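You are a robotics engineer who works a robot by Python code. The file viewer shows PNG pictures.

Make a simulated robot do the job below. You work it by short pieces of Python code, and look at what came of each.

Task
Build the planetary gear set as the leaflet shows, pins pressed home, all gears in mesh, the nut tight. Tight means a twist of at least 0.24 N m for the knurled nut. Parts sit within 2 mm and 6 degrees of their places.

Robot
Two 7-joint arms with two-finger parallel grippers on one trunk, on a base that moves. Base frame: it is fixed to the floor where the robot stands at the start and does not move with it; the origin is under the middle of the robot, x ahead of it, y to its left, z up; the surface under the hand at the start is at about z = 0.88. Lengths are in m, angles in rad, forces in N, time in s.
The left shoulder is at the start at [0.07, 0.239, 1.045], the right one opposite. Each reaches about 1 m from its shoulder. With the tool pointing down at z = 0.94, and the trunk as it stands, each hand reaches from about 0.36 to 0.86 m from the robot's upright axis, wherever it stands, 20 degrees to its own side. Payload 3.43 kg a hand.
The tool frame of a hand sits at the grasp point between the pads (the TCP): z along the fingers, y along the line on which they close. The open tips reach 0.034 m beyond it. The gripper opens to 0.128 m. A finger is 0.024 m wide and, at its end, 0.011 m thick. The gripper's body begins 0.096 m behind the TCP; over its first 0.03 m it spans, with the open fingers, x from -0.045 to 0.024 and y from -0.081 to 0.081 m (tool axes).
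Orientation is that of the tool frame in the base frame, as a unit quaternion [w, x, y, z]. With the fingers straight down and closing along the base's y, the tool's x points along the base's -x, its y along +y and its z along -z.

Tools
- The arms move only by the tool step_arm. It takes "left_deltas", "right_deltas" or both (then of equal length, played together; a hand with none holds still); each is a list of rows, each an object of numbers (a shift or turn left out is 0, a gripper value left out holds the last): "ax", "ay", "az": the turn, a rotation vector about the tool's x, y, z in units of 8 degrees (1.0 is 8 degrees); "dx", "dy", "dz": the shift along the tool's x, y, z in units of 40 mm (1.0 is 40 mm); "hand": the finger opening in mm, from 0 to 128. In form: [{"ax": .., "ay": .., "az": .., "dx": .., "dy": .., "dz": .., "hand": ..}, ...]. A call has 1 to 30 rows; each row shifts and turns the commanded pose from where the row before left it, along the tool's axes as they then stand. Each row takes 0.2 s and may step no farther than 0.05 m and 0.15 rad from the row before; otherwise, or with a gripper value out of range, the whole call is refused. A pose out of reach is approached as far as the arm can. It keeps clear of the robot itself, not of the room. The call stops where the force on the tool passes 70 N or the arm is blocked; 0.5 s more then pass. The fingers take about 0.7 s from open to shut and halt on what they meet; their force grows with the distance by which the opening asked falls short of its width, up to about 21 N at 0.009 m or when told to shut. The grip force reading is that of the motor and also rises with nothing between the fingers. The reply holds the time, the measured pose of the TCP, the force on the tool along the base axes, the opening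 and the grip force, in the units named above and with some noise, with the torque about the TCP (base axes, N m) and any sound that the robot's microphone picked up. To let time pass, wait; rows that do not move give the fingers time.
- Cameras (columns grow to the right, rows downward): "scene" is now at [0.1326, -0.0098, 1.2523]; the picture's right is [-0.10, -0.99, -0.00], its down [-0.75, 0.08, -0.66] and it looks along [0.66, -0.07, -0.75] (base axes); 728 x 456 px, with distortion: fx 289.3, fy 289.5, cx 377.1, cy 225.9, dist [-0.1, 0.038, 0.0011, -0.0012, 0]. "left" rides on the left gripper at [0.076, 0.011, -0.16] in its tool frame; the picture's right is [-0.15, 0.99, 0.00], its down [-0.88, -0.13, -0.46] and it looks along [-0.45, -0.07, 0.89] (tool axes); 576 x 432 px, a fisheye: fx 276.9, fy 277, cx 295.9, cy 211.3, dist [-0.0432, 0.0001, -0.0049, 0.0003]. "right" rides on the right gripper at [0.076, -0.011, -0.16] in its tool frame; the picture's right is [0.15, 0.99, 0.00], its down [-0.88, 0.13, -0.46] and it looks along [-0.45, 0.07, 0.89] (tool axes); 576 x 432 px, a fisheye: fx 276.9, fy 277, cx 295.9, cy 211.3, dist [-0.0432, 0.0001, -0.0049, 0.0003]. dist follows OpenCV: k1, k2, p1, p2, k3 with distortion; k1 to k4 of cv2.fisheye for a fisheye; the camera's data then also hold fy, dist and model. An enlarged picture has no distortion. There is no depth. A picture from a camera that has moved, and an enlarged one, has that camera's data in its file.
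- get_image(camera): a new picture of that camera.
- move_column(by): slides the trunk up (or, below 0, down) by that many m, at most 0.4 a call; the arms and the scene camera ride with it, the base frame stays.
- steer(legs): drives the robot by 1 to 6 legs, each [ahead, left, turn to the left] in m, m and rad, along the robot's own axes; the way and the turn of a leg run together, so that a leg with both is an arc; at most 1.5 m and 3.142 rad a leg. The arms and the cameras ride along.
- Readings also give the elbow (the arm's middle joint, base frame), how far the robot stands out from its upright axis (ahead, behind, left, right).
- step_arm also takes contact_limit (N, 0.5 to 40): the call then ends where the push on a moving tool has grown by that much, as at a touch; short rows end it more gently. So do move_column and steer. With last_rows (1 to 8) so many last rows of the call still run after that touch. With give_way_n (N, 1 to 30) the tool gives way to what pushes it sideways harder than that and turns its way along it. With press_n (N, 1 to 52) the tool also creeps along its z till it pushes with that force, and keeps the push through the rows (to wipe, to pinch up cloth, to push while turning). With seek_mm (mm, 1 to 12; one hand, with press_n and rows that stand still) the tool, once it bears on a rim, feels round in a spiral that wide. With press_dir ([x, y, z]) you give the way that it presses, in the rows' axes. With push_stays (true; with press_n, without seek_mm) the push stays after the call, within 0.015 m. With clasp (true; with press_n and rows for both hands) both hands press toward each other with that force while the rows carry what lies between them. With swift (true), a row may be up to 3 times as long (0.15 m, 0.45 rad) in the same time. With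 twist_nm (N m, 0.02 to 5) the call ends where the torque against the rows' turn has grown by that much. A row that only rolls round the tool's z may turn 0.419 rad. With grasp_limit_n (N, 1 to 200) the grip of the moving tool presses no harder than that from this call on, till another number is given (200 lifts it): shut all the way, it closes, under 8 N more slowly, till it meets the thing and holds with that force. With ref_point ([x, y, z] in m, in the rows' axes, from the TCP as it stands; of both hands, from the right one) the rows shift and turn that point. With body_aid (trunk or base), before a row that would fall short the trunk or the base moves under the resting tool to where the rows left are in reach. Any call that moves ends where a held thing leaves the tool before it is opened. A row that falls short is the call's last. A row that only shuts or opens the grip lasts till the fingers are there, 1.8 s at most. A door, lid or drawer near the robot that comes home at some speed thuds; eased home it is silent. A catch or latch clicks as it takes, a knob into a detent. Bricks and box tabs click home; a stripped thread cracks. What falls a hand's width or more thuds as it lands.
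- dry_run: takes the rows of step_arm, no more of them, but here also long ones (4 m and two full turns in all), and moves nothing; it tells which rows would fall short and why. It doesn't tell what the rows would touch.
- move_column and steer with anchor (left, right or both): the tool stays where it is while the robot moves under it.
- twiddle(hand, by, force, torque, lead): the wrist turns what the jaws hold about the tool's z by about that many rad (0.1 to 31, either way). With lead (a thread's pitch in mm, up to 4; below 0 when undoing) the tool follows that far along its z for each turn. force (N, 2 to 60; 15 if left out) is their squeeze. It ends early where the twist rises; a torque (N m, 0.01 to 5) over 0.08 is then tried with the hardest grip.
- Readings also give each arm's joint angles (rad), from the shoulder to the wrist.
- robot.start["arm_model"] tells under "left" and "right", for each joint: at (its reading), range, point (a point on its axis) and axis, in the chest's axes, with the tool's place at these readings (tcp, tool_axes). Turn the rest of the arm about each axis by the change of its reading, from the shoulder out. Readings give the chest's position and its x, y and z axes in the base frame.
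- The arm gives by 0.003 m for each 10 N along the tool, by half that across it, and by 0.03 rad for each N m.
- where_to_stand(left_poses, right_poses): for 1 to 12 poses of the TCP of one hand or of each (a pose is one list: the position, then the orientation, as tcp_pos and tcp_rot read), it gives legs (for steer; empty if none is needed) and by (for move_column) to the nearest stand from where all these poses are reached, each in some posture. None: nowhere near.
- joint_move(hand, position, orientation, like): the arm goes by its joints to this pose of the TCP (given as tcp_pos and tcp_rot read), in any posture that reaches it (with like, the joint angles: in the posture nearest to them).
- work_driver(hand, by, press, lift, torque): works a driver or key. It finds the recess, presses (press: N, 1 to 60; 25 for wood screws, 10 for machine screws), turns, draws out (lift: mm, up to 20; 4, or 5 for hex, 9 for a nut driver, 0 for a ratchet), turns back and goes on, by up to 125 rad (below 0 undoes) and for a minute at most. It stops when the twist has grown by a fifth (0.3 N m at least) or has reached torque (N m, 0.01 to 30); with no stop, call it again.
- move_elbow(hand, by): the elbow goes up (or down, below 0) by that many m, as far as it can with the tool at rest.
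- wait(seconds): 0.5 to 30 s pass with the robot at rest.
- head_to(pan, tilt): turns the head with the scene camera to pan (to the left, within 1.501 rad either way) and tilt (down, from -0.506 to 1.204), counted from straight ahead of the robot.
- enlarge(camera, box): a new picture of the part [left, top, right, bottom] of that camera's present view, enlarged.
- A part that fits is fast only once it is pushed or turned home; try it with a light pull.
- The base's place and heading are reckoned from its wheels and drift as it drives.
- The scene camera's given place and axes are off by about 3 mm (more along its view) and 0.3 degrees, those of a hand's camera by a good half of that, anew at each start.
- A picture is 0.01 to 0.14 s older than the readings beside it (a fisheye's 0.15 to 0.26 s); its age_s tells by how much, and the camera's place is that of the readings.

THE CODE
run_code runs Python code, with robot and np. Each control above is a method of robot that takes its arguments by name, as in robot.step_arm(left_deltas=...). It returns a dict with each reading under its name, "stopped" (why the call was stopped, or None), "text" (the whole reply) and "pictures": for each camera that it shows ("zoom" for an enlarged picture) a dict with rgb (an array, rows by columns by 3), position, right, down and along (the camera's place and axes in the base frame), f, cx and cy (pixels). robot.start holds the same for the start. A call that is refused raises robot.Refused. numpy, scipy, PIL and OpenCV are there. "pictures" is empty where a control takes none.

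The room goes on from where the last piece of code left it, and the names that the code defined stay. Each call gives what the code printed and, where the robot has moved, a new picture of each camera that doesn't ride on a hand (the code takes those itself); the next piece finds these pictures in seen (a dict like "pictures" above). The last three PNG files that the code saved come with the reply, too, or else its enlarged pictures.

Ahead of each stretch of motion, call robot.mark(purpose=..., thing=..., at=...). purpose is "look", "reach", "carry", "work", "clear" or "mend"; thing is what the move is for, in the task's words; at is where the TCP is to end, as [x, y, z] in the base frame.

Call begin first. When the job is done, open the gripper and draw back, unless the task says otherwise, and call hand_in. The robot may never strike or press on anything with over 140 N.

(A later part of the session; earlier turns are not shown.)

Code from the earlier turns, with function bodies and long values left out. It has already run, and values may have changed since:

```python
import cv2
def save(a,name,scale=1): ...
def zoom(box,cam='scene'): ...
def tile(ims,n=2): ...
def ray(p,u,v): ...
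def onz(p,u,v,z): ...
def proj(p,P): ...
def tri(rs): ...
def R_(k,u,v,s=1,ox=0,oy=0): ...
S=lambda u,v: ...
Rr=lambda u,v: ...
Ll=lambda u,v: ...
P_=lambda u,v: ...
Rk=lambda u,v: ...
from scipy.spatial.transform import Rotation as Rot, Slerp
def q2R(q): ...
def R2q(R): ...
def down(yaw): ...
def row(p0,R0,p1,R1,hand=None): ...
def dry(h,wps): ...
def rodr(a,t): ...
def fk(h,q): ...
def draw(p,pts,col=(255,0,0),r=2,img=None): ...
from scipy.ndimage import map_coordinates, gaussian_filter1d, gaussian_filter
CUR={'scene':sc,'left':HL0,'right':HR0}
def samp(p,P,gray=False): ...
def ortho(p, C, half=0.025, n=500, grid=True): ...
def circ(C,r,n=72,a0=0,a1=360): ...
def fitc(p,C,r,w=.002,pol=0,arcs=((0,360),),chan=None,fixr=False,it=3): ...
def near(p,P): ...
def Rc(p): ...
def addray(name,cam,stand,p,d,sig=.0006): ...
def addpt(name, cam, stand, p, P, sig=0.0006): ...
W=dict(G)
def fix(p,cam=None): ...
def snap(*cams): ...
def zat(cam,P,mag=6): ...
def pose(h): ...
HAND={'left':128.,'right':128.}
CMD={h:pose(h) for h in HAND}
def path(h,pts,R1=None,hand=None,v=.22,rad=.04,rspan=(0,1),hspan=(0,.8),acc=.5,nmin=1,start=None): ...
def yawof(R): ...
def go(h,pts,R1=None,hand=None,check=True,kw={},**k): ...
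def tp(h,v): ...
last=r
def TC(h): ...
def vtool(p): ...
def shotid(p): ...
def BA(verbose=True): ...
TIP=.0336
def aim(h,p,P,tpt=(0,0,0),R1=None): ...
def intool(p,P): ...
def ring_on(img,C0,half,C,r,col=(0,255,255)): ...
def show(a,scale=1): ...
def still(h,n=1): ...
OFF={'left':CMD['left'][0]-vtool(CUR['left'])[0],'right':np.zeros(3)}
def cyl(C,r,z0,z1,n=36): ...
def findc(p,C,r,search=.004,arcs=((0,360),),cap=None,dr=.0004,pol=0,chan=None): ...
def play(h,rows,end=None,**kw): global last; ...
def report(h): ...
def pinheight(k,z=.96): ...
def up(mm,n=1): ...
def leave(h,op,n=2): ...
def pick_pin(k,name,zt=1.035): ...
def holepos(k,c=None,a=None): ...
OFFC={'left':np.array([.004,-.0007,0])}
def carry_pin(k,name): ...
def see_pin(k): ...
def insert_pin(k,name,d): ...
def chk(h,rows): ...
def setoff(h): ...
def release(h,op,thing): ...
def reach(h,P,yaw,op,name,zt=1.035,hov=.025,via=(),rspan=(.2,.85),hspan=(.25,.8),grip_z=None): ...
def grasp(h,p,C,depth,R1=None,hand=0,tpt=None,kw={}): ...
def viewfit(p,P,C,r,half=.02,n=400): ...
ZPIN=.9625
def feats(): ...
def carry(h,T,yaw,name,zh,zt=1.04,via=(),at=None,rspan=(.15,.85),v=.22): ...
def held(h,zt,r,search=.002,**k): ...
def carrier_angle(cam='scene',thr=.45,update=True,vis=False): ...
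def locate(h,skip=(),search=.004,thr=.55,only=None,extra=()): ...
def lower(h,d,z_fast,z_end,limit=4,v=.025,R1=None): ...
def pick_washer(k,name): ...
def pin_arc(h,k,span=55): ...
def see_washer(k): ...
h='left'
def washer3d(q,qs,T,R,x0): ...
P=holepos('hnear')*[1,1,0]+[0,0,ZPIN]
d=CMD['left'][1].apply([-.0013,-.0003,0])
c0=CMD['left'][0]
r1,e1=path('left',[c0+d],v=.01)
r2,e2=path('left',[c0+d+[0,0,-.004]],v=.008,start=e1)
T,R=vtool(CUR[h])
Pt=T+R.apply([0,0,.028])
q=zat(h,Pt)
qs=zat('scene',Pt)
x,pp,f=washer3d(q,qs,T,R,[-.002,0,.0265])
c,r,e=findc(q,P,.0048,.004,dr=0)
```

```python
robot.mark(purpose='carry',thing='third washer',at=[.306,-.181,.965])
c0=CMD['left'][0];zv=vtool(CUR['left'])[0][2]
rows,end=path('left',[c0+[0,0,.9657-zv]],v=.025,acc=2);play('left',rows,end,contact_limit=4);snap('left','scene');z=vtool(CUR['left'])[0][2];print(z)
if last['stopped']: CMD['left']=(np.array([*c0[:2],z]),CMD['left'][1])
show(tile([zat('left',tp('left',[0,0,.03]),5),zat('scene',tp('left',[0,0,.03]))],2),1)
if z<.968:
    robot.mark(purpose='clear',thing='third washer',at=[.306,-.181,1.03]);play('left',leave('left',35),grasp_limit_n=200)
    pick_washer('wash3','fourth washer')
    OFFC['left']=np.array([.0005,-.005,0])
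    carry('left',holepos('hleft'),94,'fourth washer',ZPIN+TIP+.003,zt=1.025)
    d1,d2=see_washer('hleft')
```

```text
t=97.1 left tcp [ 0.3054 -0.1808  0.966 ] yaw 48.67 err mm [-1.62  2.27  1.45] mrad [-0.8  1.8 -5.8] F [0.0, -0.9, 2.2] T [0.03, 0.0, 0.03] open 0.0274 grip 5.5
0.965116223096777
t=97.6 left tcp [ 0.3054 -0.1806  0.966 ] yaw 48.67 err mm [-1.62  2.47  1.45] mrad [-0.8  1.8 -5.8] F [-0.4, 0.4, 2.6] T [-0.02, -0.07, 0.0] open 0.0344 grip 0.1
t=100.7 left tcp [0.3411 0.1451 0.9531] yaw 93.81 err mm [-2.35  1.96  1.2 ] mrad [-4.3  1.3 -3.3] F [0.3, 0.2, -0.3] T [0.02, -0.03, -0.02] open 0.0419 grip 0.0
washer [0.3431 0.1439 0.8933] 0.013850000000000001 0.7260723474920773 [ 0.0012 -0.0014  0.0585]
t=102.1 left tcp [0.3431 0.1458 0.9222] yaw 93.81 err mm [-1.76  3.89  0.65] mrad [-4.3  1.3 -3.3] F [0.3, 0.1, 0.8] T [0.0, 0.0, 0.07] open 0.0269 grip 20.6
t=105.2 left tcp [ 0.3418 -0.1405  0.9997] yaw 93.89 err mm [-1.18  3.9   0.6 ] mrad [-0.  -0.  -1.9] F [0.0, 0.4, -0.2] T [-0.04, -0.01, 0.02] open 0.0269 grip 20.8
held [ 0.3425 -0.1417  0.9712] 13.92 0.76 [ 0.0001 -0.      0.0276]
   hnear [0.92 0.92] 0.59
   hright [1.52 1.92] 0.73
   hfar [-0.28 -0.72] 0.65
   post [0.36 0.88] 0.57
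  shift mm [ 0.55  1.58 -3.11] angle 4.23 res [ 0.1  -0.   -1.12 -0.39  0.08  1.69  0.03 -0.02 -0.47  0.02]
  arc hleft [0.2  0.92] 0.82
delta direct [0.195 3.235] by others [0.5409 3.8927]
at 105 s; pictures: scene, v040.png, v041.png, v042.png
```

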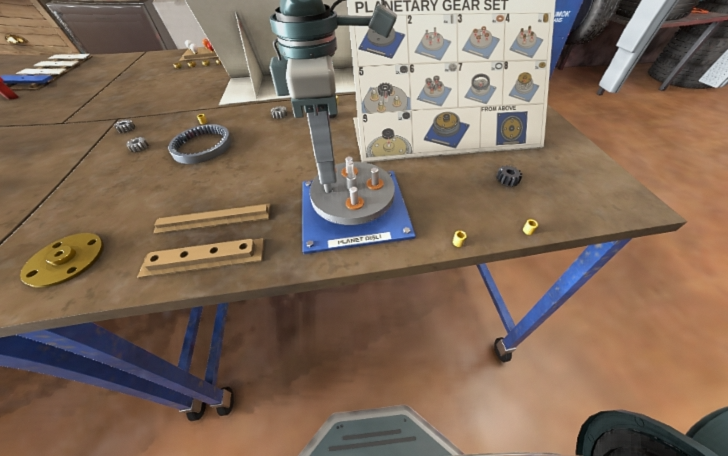

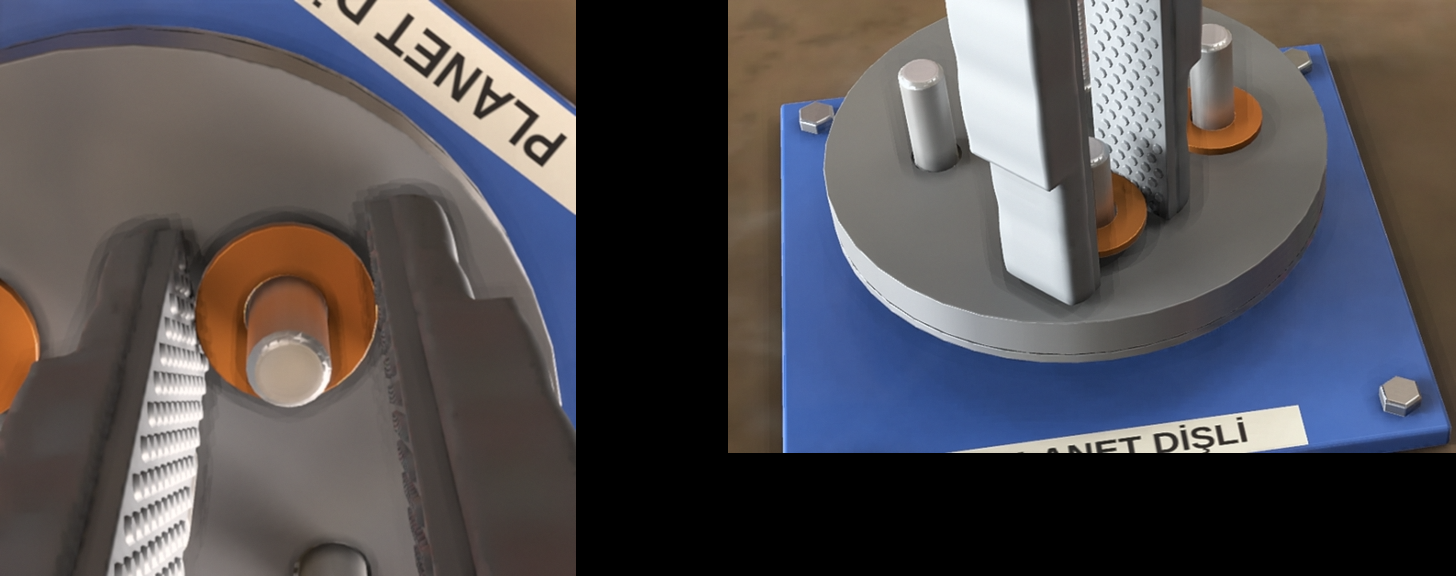

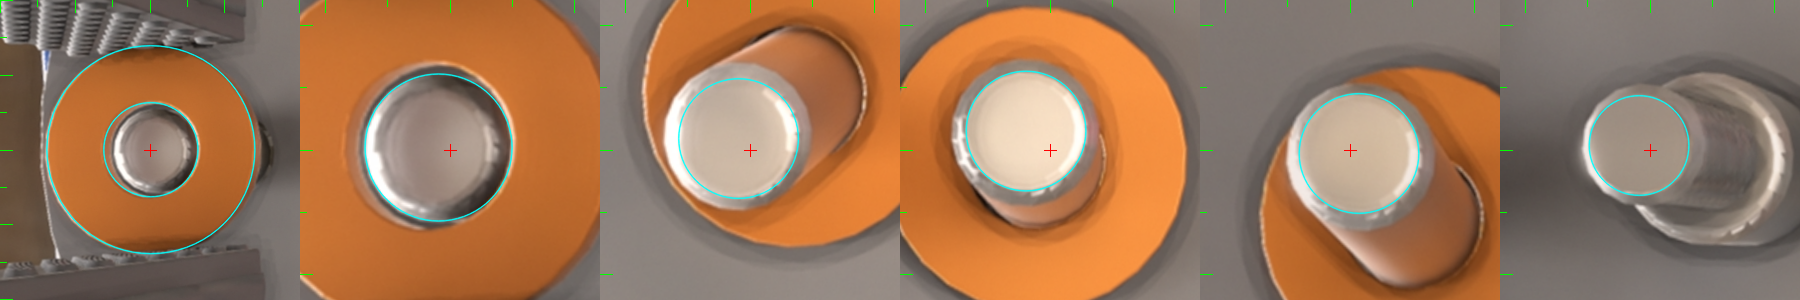

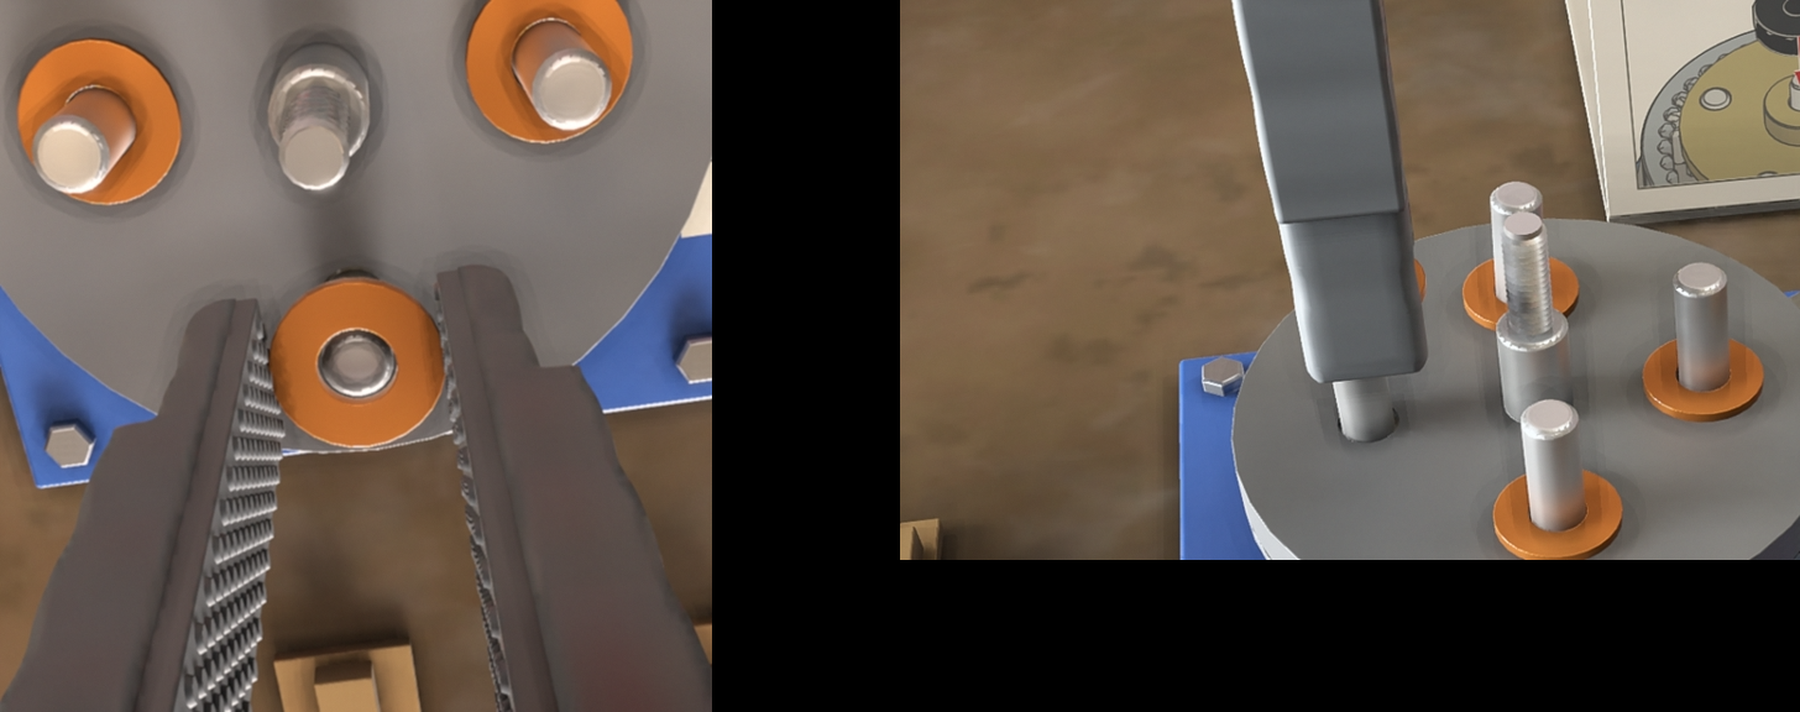

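```python
def nudge(h,d,z,R1=None):
    c0=CMD[h][0];zv=vtool(CUR[h])[0][2];rows,end=path(h,[c0+[d[0],d[1],z-zv]],R1,v=.03,nmin=2);play(h,rows+still(h),end);snap(h,'scene')
nudge('left',[0,.003],ZPIN+TIP-.0012)
Cw,rr,q,Pt=held('left',TIP-.006,.01395,dr=.0002,chan=[1,0,-1],pol=-1)
P=holepos('hleft')*[1,1,0]+[0,0,ZPIN];c,r,e=findc(q,P,.0048,.003,dr=0,arcs=((0,200),));print(c,e,(c-Cw)*1000)
show(tile([viewfit(q,P,c,[.0048,.0059],.012,700),viewfit(q,Pt,Cw,[.0063],.012,700)]))
```

```text
t=105.9 left tcp [ 0.3417 -0.1383  0.995 ] yaw 93.89 err mm [-1.28  3.1  -0.24] mrad [-0.  -0.  -1.9] F [-0.8, -0.7, 0.4] T [0.0, 0.0, -0.03] open 0.0269 grip 21.1
held [ 0.3407 -0.1382  0.9688] 13.88 0.75 [ 0.0002 -0.      0.0276]
[ 0.3412 -0.1362  0.9625] 0.6616244031699675 [ 0.4832  1.9599 -6.2844]
at 106 s; pictures: scene, v043.png
```

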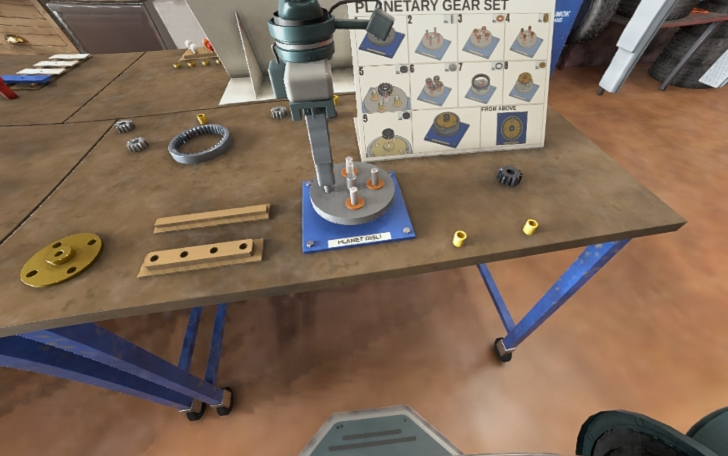

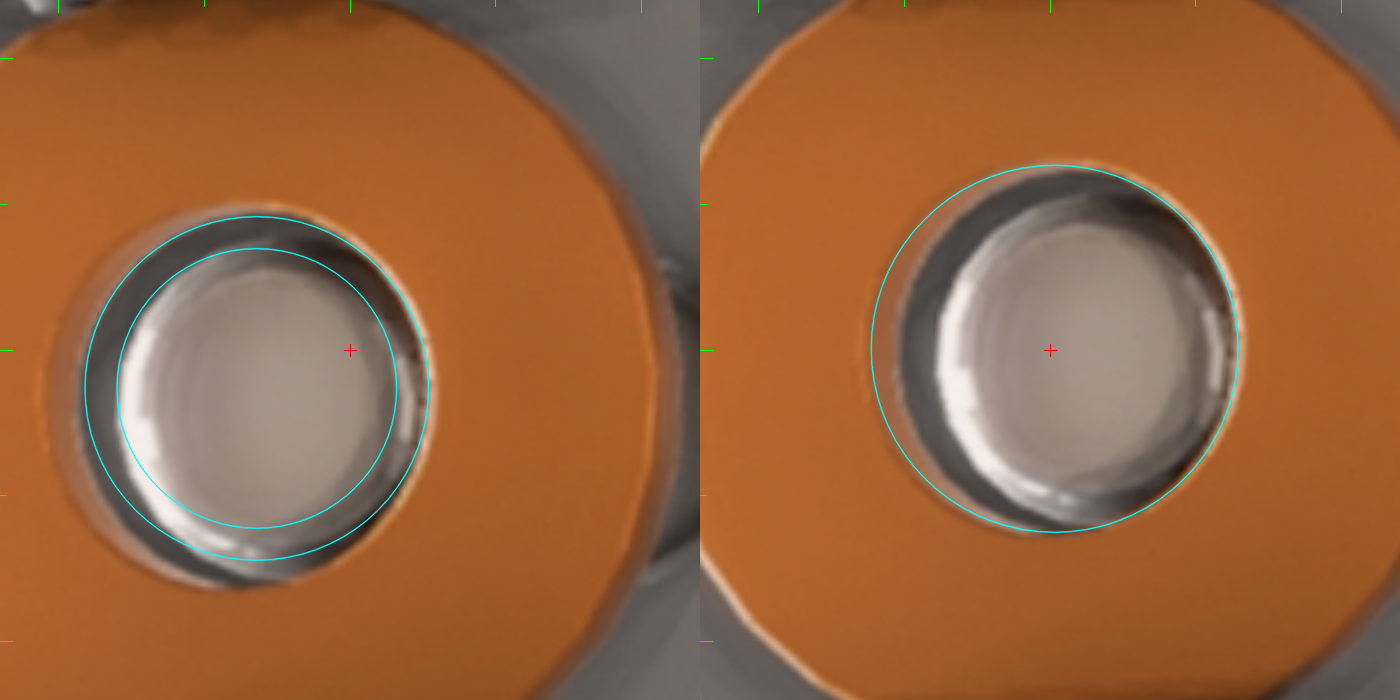

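```python
z=lower('left',[-.0001,.0009],ZPIN+TIP-.002,.9313+TIP+.001)
show(tile([zat('left',tp('left',[0,0,.03]),5),zat('scene',tp('left',[0,0,.03]))],2),1)
snap('right')
ims=[]
for k in ('bushA','bushB'):
    for c in ('right','scene'):
        q=zat(c,W[k]);C,r,e=findc(q,W[k],.0072,.006,dr=.0004);print(k,c,C,r,e);ims.append(viewfit(q,W[k],C,[r,.009],.02,400))
show(tile(ims,4))
```

```text
t=108.3 left tcp [ 0.3417 -0.1381  0.9666] yaw 93.89 err mm [-1.18  2.4   1.84] mrad [-0.  -0.  -1.9] F [0.5, -0.8, -0.5] T [-0.05, 0.0, -0.02] open 0.0269 grip 20.5
   > stopped in row 7 (left hand): the force on the tool changed by as much as was asked; the commanded pose now lies on the row's line, as far along as the tool got
z 0.9659
bushA right [ 0.2505 -0.3407  0.8995] 0.0068 0.7184289883092378
bushA scene [ 0.2519 -0.3424  0.8995] 0.006933333333333333 0.6599845028242186
bushB right [ 0.2621 -0.4691  0.8989] 0.0068 0.7315921840065064
bushB scene [ 0.2638 -0.4714  0.8989] 0.006933333333333333 0.6524768950636858
at 108 s; pictures: scene, v044.png, v045.png
```

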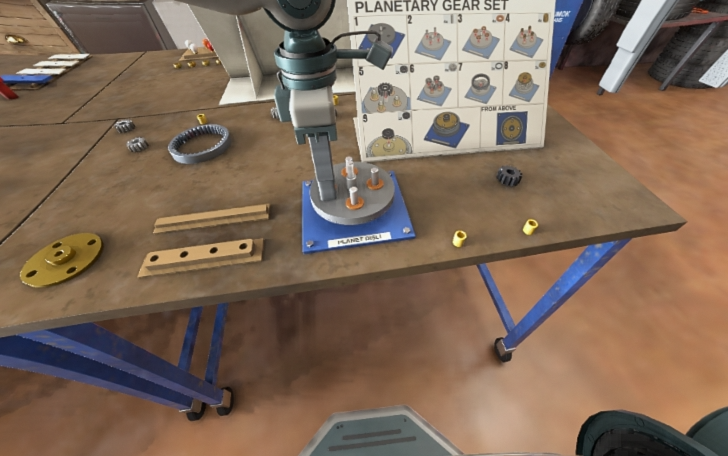

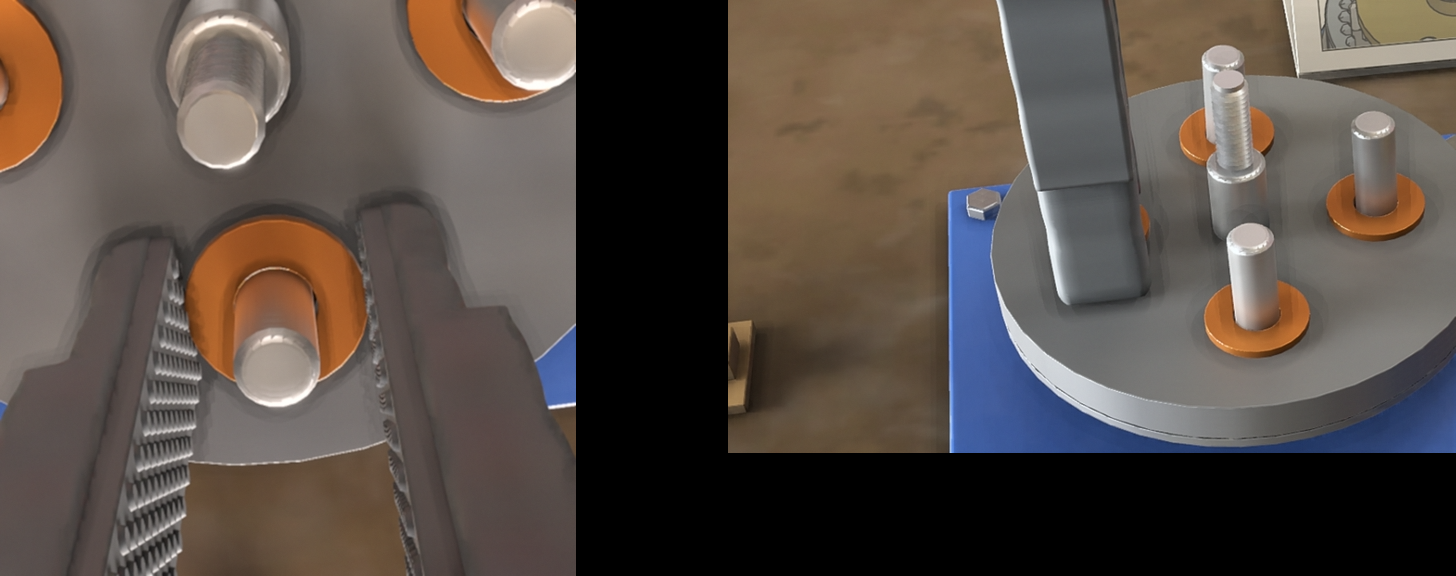

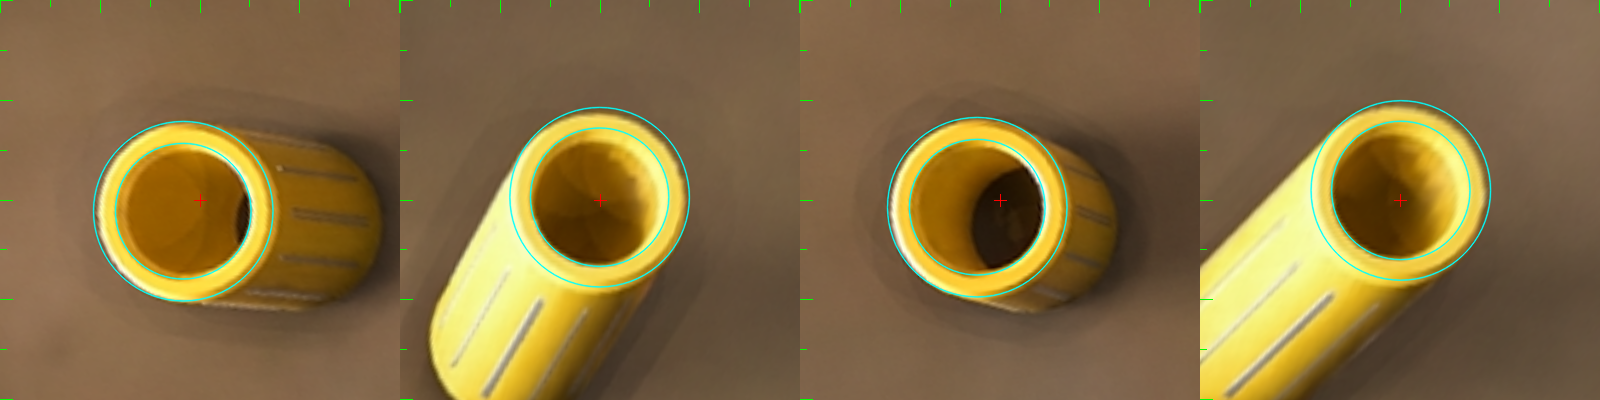

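```python
def match(p,C,comps,search=.004,cap=4.,chan=None):
    """comps: (radius, height over C, 'all'|'near'|'far', half span in degrees); returns the best centre"""
    C=np.array(C,float);o=p['position'];v=o-C;a0=np.arctan2(v[1],v[0]);PT=[];N=[]
    for r,dz,side,span in comps:
        t=np.radians(np.arange(0,360,4.)) if side=='all' else a0+(np.pi if side=='far' else 0)+np.radians(np.arange(-span,span+1,4.))
        n=np.stack([np.cos(t),np.sin(t),0*t],1);Q=C+r*n+[0,0,dz];Q=o+(Q-o)*(C[2]-o[2])/(Q[:,2:]-o[2]);PT.append((Q-C)[:,:2]);N.append(n[:,:2])
    PT=np.vstack(PT);N=np.vstack(N);half=abs(PT).max()+search+.002;n=int(2*half/.0001)+1;s=np.linspace(-half,half,n);st=s[1]-s[0]
    X,Y=np.meshgrid(s,s,indexing='ij');im=samp(p,np.stack([C[0]+X,C[1]+Y,C[2]+0*X],-1))
    if chan is not None: im=(im@np.array(chan,float))[...,None]
    gx=gaussian_filter(im,(1.5,1.5,0),order=(1,0,0));gy=gaussian_filter(im,(1.5,1.5,0),order=(0,1,0))
    def score(cx,cy):
        I=((cx[:,None]+PT[:,0]+half)/st).ravel();J=((cy[:,None]+PT[:,1]+half)/st).ravel()
        g=np.stack([map_coordinates(gx[...,c],[I,J],order=1).reshape(len(cx),-1)*N[:,0]+map_coordinates(gy[...,c],[I,J],order=1).reshape(len(cx),-1)*N[:,1] for c in range(im.shape[2])],-1)
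        g=np.sqrt((g**2).mean(-1));return (g/(g+cap)).mean(1)
    c=np.arange(-search,search+1e-9,.00015);A,B=[a.ravel() for a in np.meshgrid(c,c)];i=score(A,B).argmax()
    c=np.arange(-.0002,.00021,.00004);A,B=[a.ravel() for a in np.meshgrid(A[i]+c,B[i]+c)];e=score(A,B);i=e.argmax()
    Cb=C+[A[i],B[i],0];hv=max(.012,abs(PT).max()+.005);img=ortho(p,C,hv,400);k=399/2/hv
    for x,y in PT[::2]+[A[i],B[i]]: cv2.circle(img,(int(16*(199.5-y*k)),int(16*(199.5-x*k))),18,(0,255,255),-1,cv2.LINE_AA,4)
    return Cb,float(e[i]),img
BUSH=[(.00685,0,'all',0),(.0081,0,'near',80),(.0087,-.0006,'far',80)]
def both(rl,el,rr_,er):
    global last
    n=max(len(rl),len(rr_));rl=rl+still('left',n-len(rl));rr_=rr_+still('right',n-len(rr_))
    t=robot.dry_run(left_deltas=rl,right_deltas=rr_)['text'];assert 'every row' in t,t
    last=robot.step_arm(left_deltas=rl,right_deltas=rr_)
    for h,rows,e in (('left',rl,el),('right',rr_,er)):
        CMD[h]=e
        for r in rows:
            if 'hand' in r: HAND[h]=r['hand']
        report(h)
release('left',35,'fourth washer')
CMD['right']=(pose('right')[0],down(0));p0=CMD['left'][0];P=W['bushA']
W['bushD']=np.array([.709,.203,.8995])
rl,el=path('left',[[p0[0],p0[1],1.035],[.45,.0,1.04],[.565,.2,1.02]],0,hand=36,rspan=(.2,.95),rad=.04)
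rr_,er=path('right',[[P[0],P[1]-.02,1.04],[P[0],P[1],.96]],0,hand=34,rad=.07,v=.15)
robot.mark(purpose='reach',thing='first bush',at=[P[0],P[1],.919])
both(rl,el,still('right',3)+rr_+still('right'),er)
snap('right','left','scene');setoff('right');print(OFF['right'],last['right_joint angles'])
p=zat('right',P);C,e,im=match(p,P,BUSH,.005);print(C,e,intool(p,C))
o=last['right_opening']/2+.0008;T,R=vtool(p);zf=zat('right',T+R.apply([0,0,.04]),5)
show(tile([im,draw(zf,T+R.apply([[x,s*o,z] for x in (-.0116,.0116) for s in (1,-1) for z in (.0336,.02,0)]),r=1.5)]),1.5)
```

```text
t=108.8 left tcp [ 0.3414 -0.1368  0.9658] yaw 93.89 err mm [-1.48  3.7  -0.07] mrad [ 2.8  0.1 -1.9] F [-0.3, -0.7, -0.4] T [0.01, 0.01, -0.02] open 0.0349 grip 0.1
t=114.3 left tcp [0.564  0.2037 1.0199] yaw 0.11 err mm [-1.   3.7 -0.1] mrad [0. 4. 2.] F [0.2, -0.5, 1.0] T [0.01, 0.01, 0.03] open 0.0349 grip 0.1
t=114.3 right tcp [ 0.2498 -0.3406  0.9629] yaw -0.12 err mm [-1.86  1.81  2.9 ] mrad [-4.  4. -2.] F [0.2, 0.1, -0.1] T [0.01, -0.01, 0.04] open 0.0338 grip 0.2
[ 0.0014 -0.0016 -0.0009] [2.292, 0.709, -1.925, 2.34, 2.063, -1.325, 1.475]
[ 0.2512 -0.3413  0.8995] 0.6802868894052561 [-0.0011 -0.0002  0.0614]
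at 114 s; pictures: scene, v046.png
```

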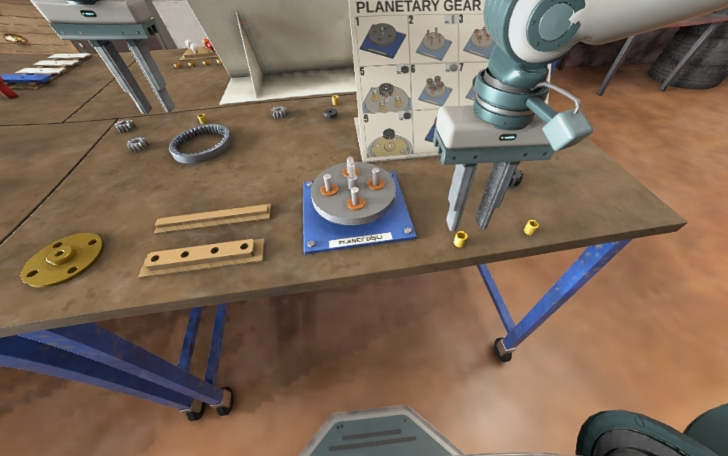

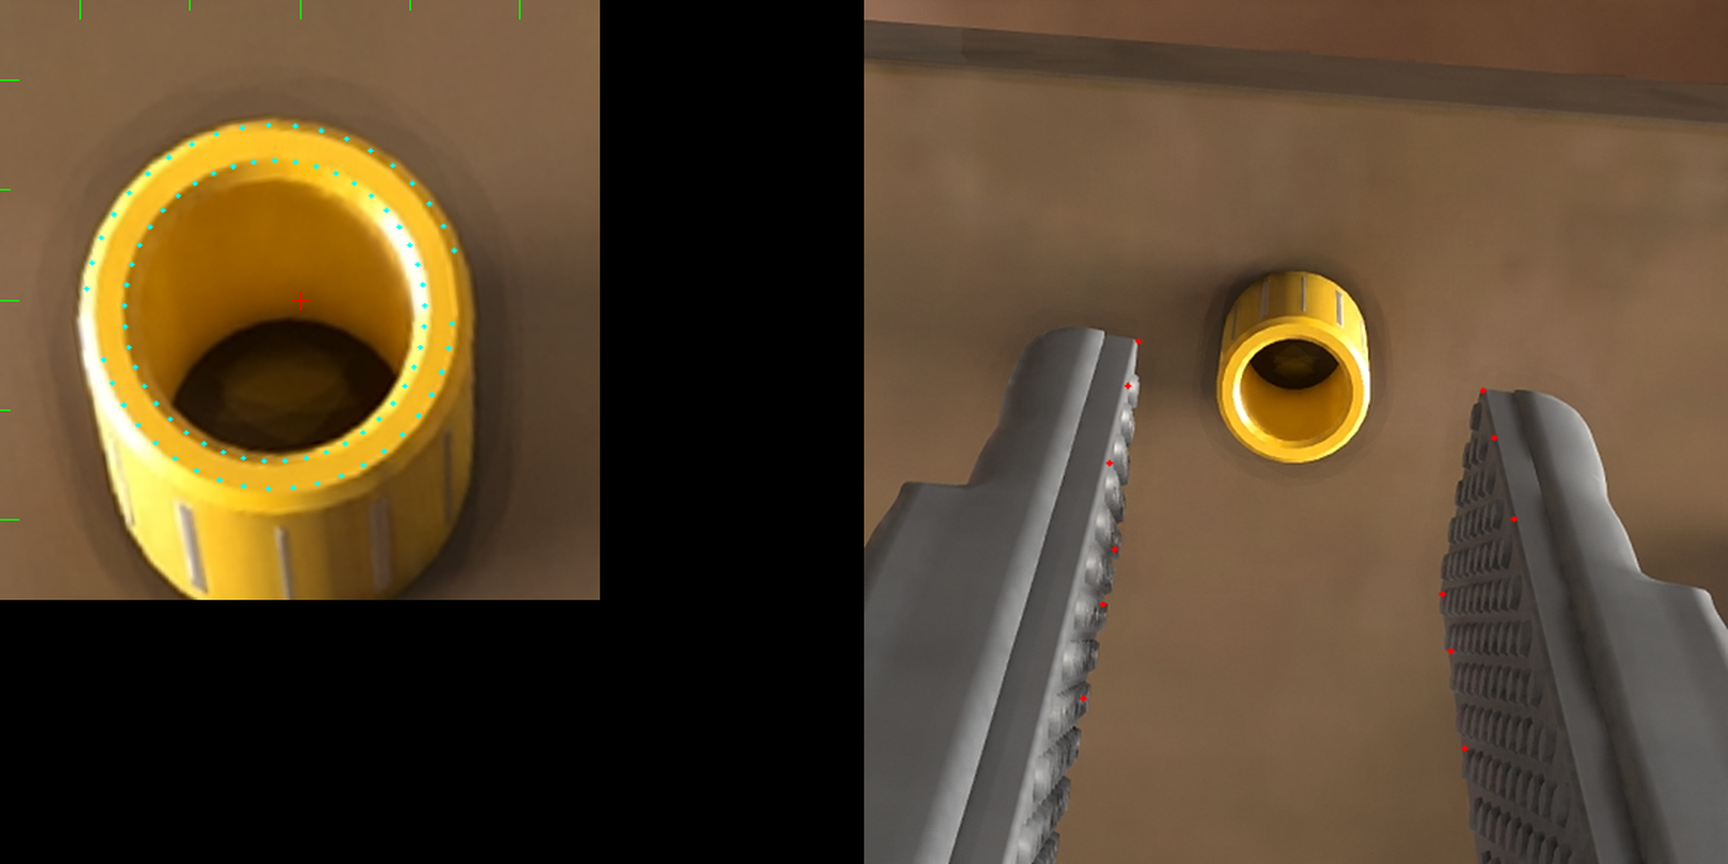

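```python
BUSH=[(.0069,0,'all',0),(.00825,0,'near',80),(.00895,-.0007,'far',80)]
PINH=[(.0048,0,'near',75),(.0059,-.0012,'near',75)]
ZB=.8995;DB=.014
def see_bush(h,k):
    T,R=vtool(CUR[h]);Pt=T+R.apply([0,0,TIP-DB]);q=zat(h,Pt);Cb,e,im=match(q,Pt,BUSH[:1]+[(.00825,0,'near',50),(.00895,-.0007,'far',50)],.003);print('held',Cb,round(e,2),intool(q,Cb))
    P=holepos(k)*[1,1,0]+[0,0,ZPIN];q=zat(h,P);c,e,im2=match(q,P,PINH,.004);print('pin',np.round((c-P)[:2]*1000,2),round(e,2))
    Pw=holepos(k)+[0,0,.0028];cw,ew,im3=match(q,Pw,[(.014,0,'near',60)],.004,chan=[1,0,-1]);print('washer',np.round((cw-Pw)[:2]*1000,2),round(ew,2))
    print('delta',np.round((c-Cb)[:2]*1000,2),'z',T[2])
    show(tile([im,im2,im3],3),1.4);show(tile([zat(h,Pt,4),zat('scene',Pt-[0,0,.02])],2),1.2)
    return (c-Cb)[:2]
C,e,im=match(p,P,BUSH,.005)
grasp('right',p,C,DB);print(last['right_joint angles'])
OFFC['right']=OFF['right'].copy()
carry('right',holepos('hnear'),0,'first bush',1.025,zt=1.045,at=.974)
d=see_bush('right','hnear')
```

```text
t=116.2 right tcp [ 0.2496 -0.3415  0.9198] yaw -0.12 err mm [-2.99  1.3   1.56] mrad [-4.  6. -2.] F [0.3, 0.3, -0.7] T [0.03, 0.01, -0.02] open 0.0171 grip 20.9
[2.231, 0.696, -1.979, 2.384, 1.955, -1.258, 1.525]
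t=119.2 right tcp [ 0.3074 -0.1804  1.0254] yaw -0.12 err mm [-2.    2.01  0.4 ] mrad [-4.  6. -2.] F [-0.3, -0.1, -0.9] T [-0.04, 0.0, 0.0] open 0.0171 grip 21.0
held [ 0.3103 -0.1812  1.0047] 0.47 [-0.0019 -0.0001  0.0196]
pin [-0.7  0.2] 0.54
washer [-0.7   0.39] 0.82
delta [-4.6   0.27] z 1.0242767092754206
at 119 s; pictures: scene, v047.png, v048.png
```

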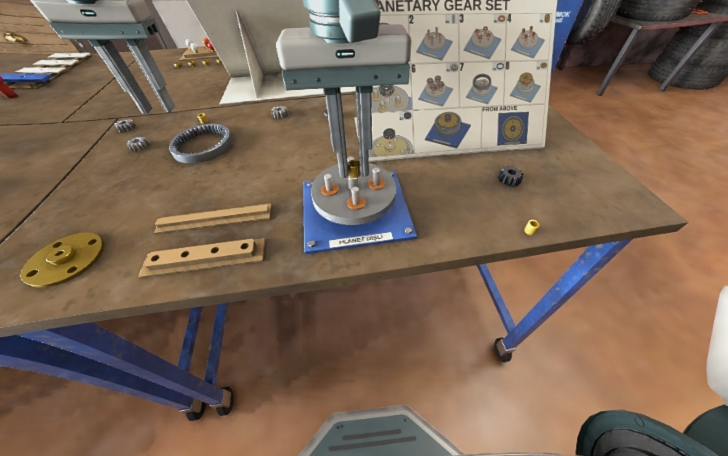

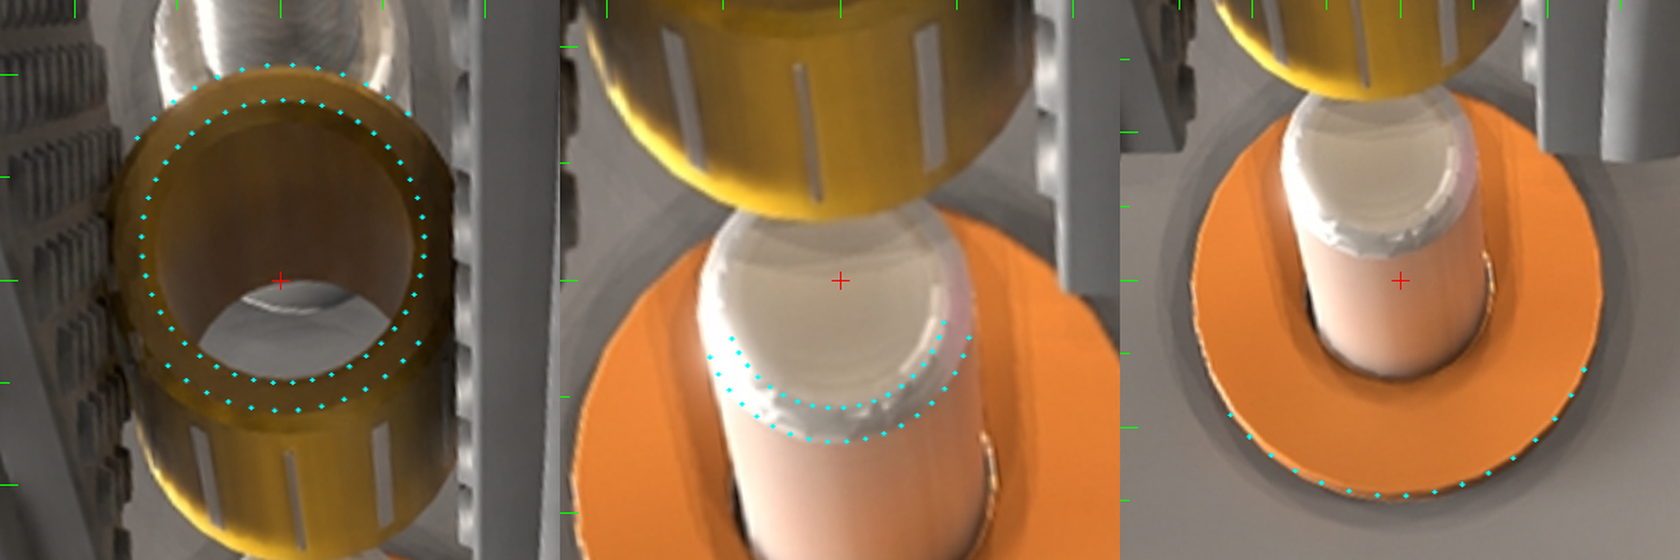

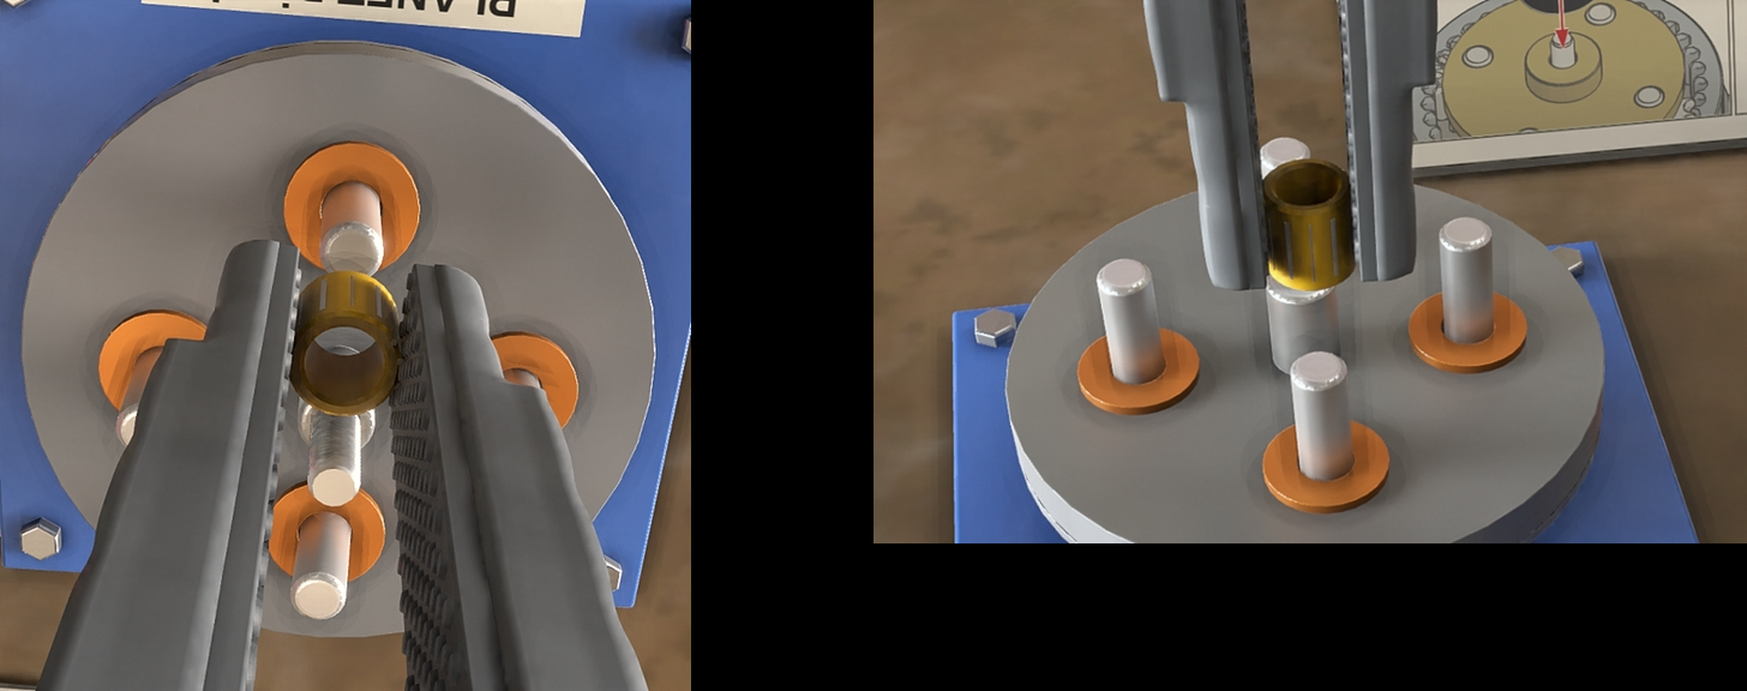

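```python
def stereo(h,P,compsH,compsS,sh=.004,ss=.006):
    q=zat(h,P);c,e,im=match(q,P,compsH,sh);s=zat('scene',P);c2,e2,im2=match(s,c,compsS,ss)
    u=lambda v:v/np.linalg.norm(v)
    o,d=q['position'],u(c-q['position']);X,res=tri([(o,d),(s['position'],u(c2-s['position']))])
    X=o+d*((X-o)@d)
    return X,c,(round(e,2),round(e2,2),float(res[0])),[im,im2]
PINS=[(.0048,0,'all',0),(.0059,-.0012,'near',60)]
def see_bush(h,k):
    T,R=vtool(CUR[h]);Pt=T+R.apply([0,0,TIP-DB]);BH=BUSH[:1]+[(.00825,0,'near',50),(.00895,-.0007,'far',50)]
    X,Cb,e,i1=stereo(h,Pt,BH,BH,.003);print('held',Cb,X,e,intool(CUR[h],X))
    P=holepos(k)*[1,1,0]+[0,0,ZPIN];Y,c,e,i2=stereo(h,P,PINH,PINS);print('pin',c,Y,e)
    print('delta mono',np.round((c-Cb)*1000,2),'stereo',np.round((Y-X)*1000,2),'z',T[2])
    show(tile(i1+i2,4));return (c-Cb)[:2],(Y-X)[:2]
d1,d2=see_bush('right','hnear')
```

```text
held [ 0.3103 -0.1812  1.0047] [ 0.3093 -0.1813  1.0069] (0.5, 0.46, 0.29) [-0.0009 -0.0003  0.0173]
pin [ 0.3057 -0.1809  0.9625] [ 0.3057 -0.1809  0.9625] (0.55, 0.51, 0.38)
delta mono [ -4.6    0.27 -42.18] stereo [ -3.64   0.38 -44.41] z 1.0242767092754206
at 119 s; pictures: v049.png
```

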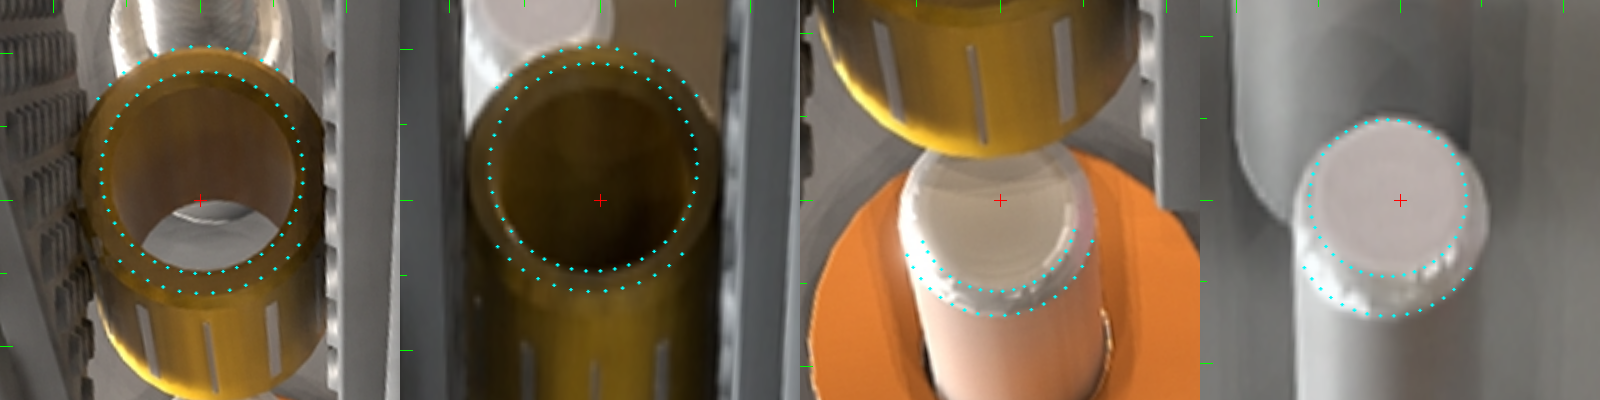

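```python
def lower(h,d,z_fast,z_end,limit=4,v=.025,R1=None):
    """d: sideways correction; heights are those of the TCP as the hand camera reads it"""
    c0=CMD[h][0].copy();d=np.array([d[0],d[1],0]);zv=vtool(CUR[h])[0][2];dz=z_fast-zv
    r1,e1=path(h,([c0+d+[0,0,dz*.6]] if dz<-.008 else [])+[c0+d+[0,0,dz]],R1,v=.025,acc=2,rad=.004,rspan=(0,.8))
    r2,e2=path(h,[c0+d+[0,0,z_end-zv]],v=v,acc=5,start=e1)
    play(h,r1+r2,e2,contact_limit=limit);snap(h,'scene');z=vtool(CUR[h])[0][2];print('z',round(z,4))
    if last['stopped']: CMD[h]=(np.array([*CMD[h][0][:2],z]),CMD[h][1])
    return z
def look(h,dz=.03): show(tile([zat(h,tp(h,[0,0,dz]),5),zat('scene',tp(h,[0,0,dz]))],2),1.2)
z=lower('right',[-.0038,.0004],1.002,.970,limit=5);look('right')
```

```text
t=122.0 right tcp [ 0.3046 -0.1809  0.973 ] yaw -0.00 err mm [-1.    1.11  2.28] mrad [-4.  2.  0.] F [2.0, 1.2, 2.4] T [0.03, -0.01, 0.02] open 0.0171 grip 20.8
z 0.9725
at 122 s; pictures: scene, v050.png
```

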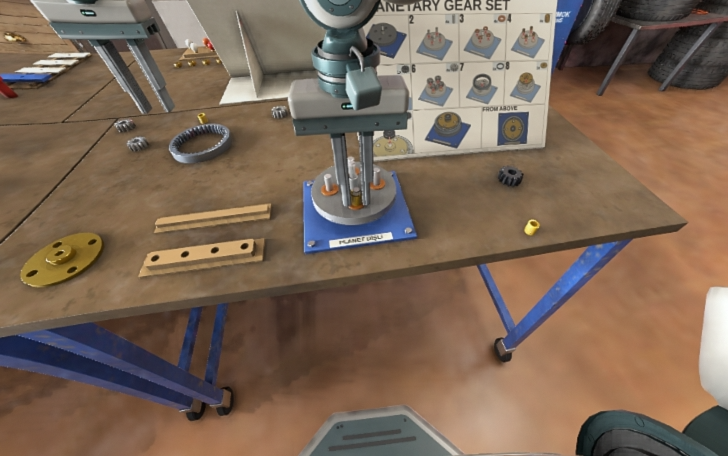

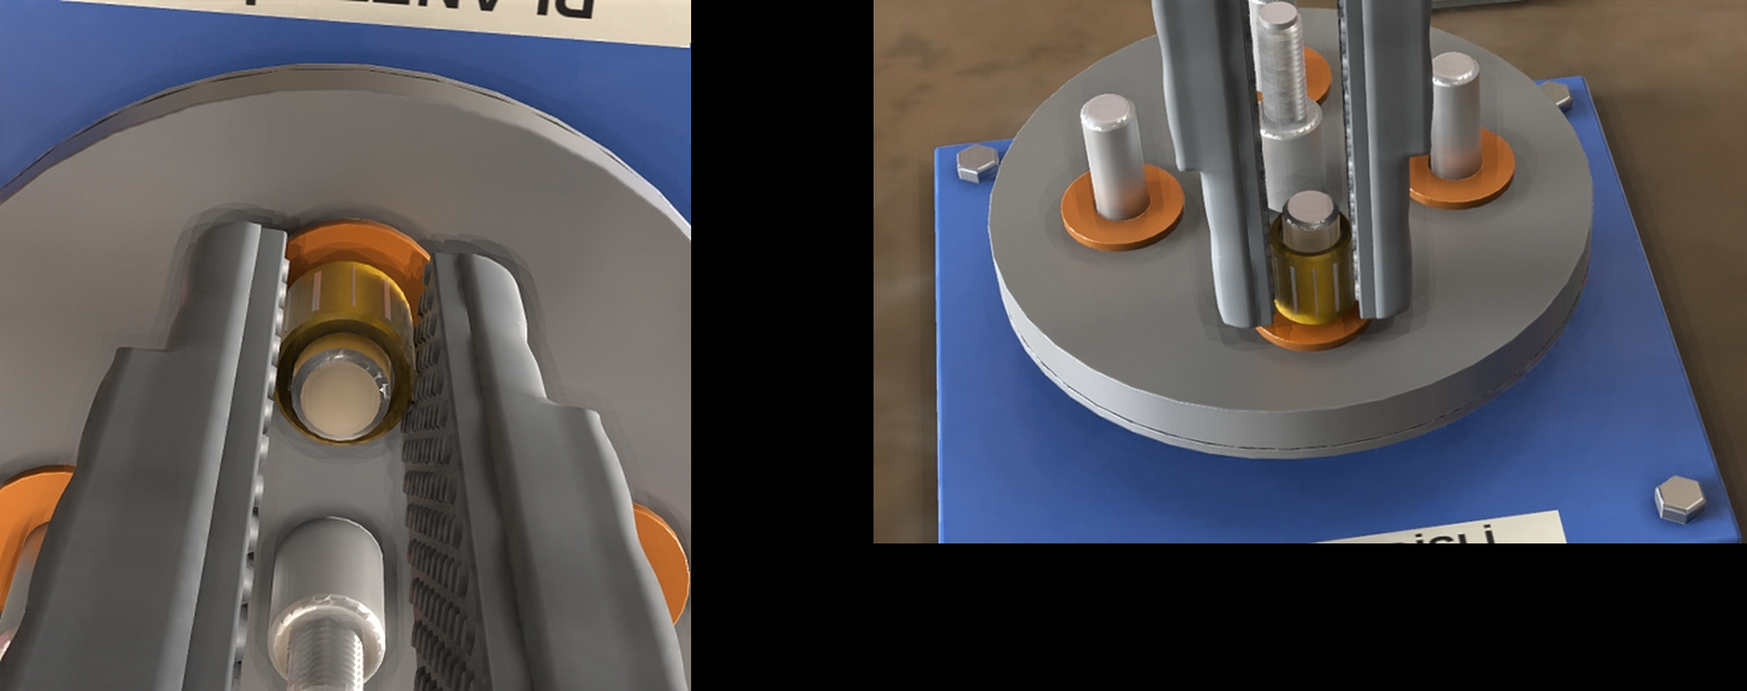

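```python
def pick_bush(h,k,name,yaw=0,**kw):
    P=np.array([*W[k][:2],ZB]);reach(h,P,yaw,34,name,grip_z=.919,**kw)
    p=zat(h,P);C,e,im=match(p,P,BUSH,.006);print('bush',C,e,intool(p,C))
    if e<.55: show(im);raise RuntimeError('bush not seen well')
    grasp(h,p,C,.013);assert .015<last[h+'_opening']<.019
release('right',26,'first bush')
pick_bush('right','bushB','second bush',zt=1.025)
OFFC['right']=np.array([.0005,-.001,0])
carry('right',holepos('hright'),0,'second bush',1.022,zt=1.04,at=.974)
d1,d2=see_bush('right','hright')
```

```text
t=122.8 right tcp [ 0.3042 -0.1814  0.9723] yaw -0.11 err mm [-1.4   0.61  1.58] mrad [ 6.  4. -2.] F [-0.6, -0.6, -0.1] T [-0.02, 0.02, 0.0] open 0.026 grip 0.1
t=126.1 right tcp [ 0.2657 -0.4721  0.9573] yaw -0.11 err mm [-0.12  0.52 -0.8 ] mrad [ 2.  0. -2.] F [-0.6, -0.1, -0.1] T [0.02, 0.0, 0.01] open 0.0339 grip 0.0
bush [ 0.2626 -0.4689  0.8995] 0.7405691726792738 [0.0008 0.0022 0.0582]
t=127.6 right tcp [ 0.2639 -0.4695  0.9196] yaw -0.00 err mm [-1.07  0.87 -0.9 ] mrad [-2.  2.  0.] F [0.1, 0.8, -0.8] T [-0.01, -0.02, 0.04] open 0.0172 grip 21.2
t=131.2 right tcp [ 0.3463 -0.2172  1.0234] yaw -0.00 err mm [-2.32  1.    1.4 ] mrad [-4.  2.  0.] F [-0.1, 0.6, -0.4] T [0.01, -0.02, 0.02] open 0.0172 grip 21.2
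held [ 0.3463 -0.2172  1.004 ] [ 0.3462 -0.2172  1.0043] (0.47, 0.46, 0.66) [ 0.0003 -0.0002  0.0194]
pin [ 0.3489 -0.2158  0.9625] [ 0.3492 -0.2157  0.9617] (0.49, 0.46, 0.11)
delta mono [  2.6    1.39 -41.53] stereo [  2.98   1.45 -42.56] z 1.0236282948310855
at 131 s; pictures: scene, v051.png
```

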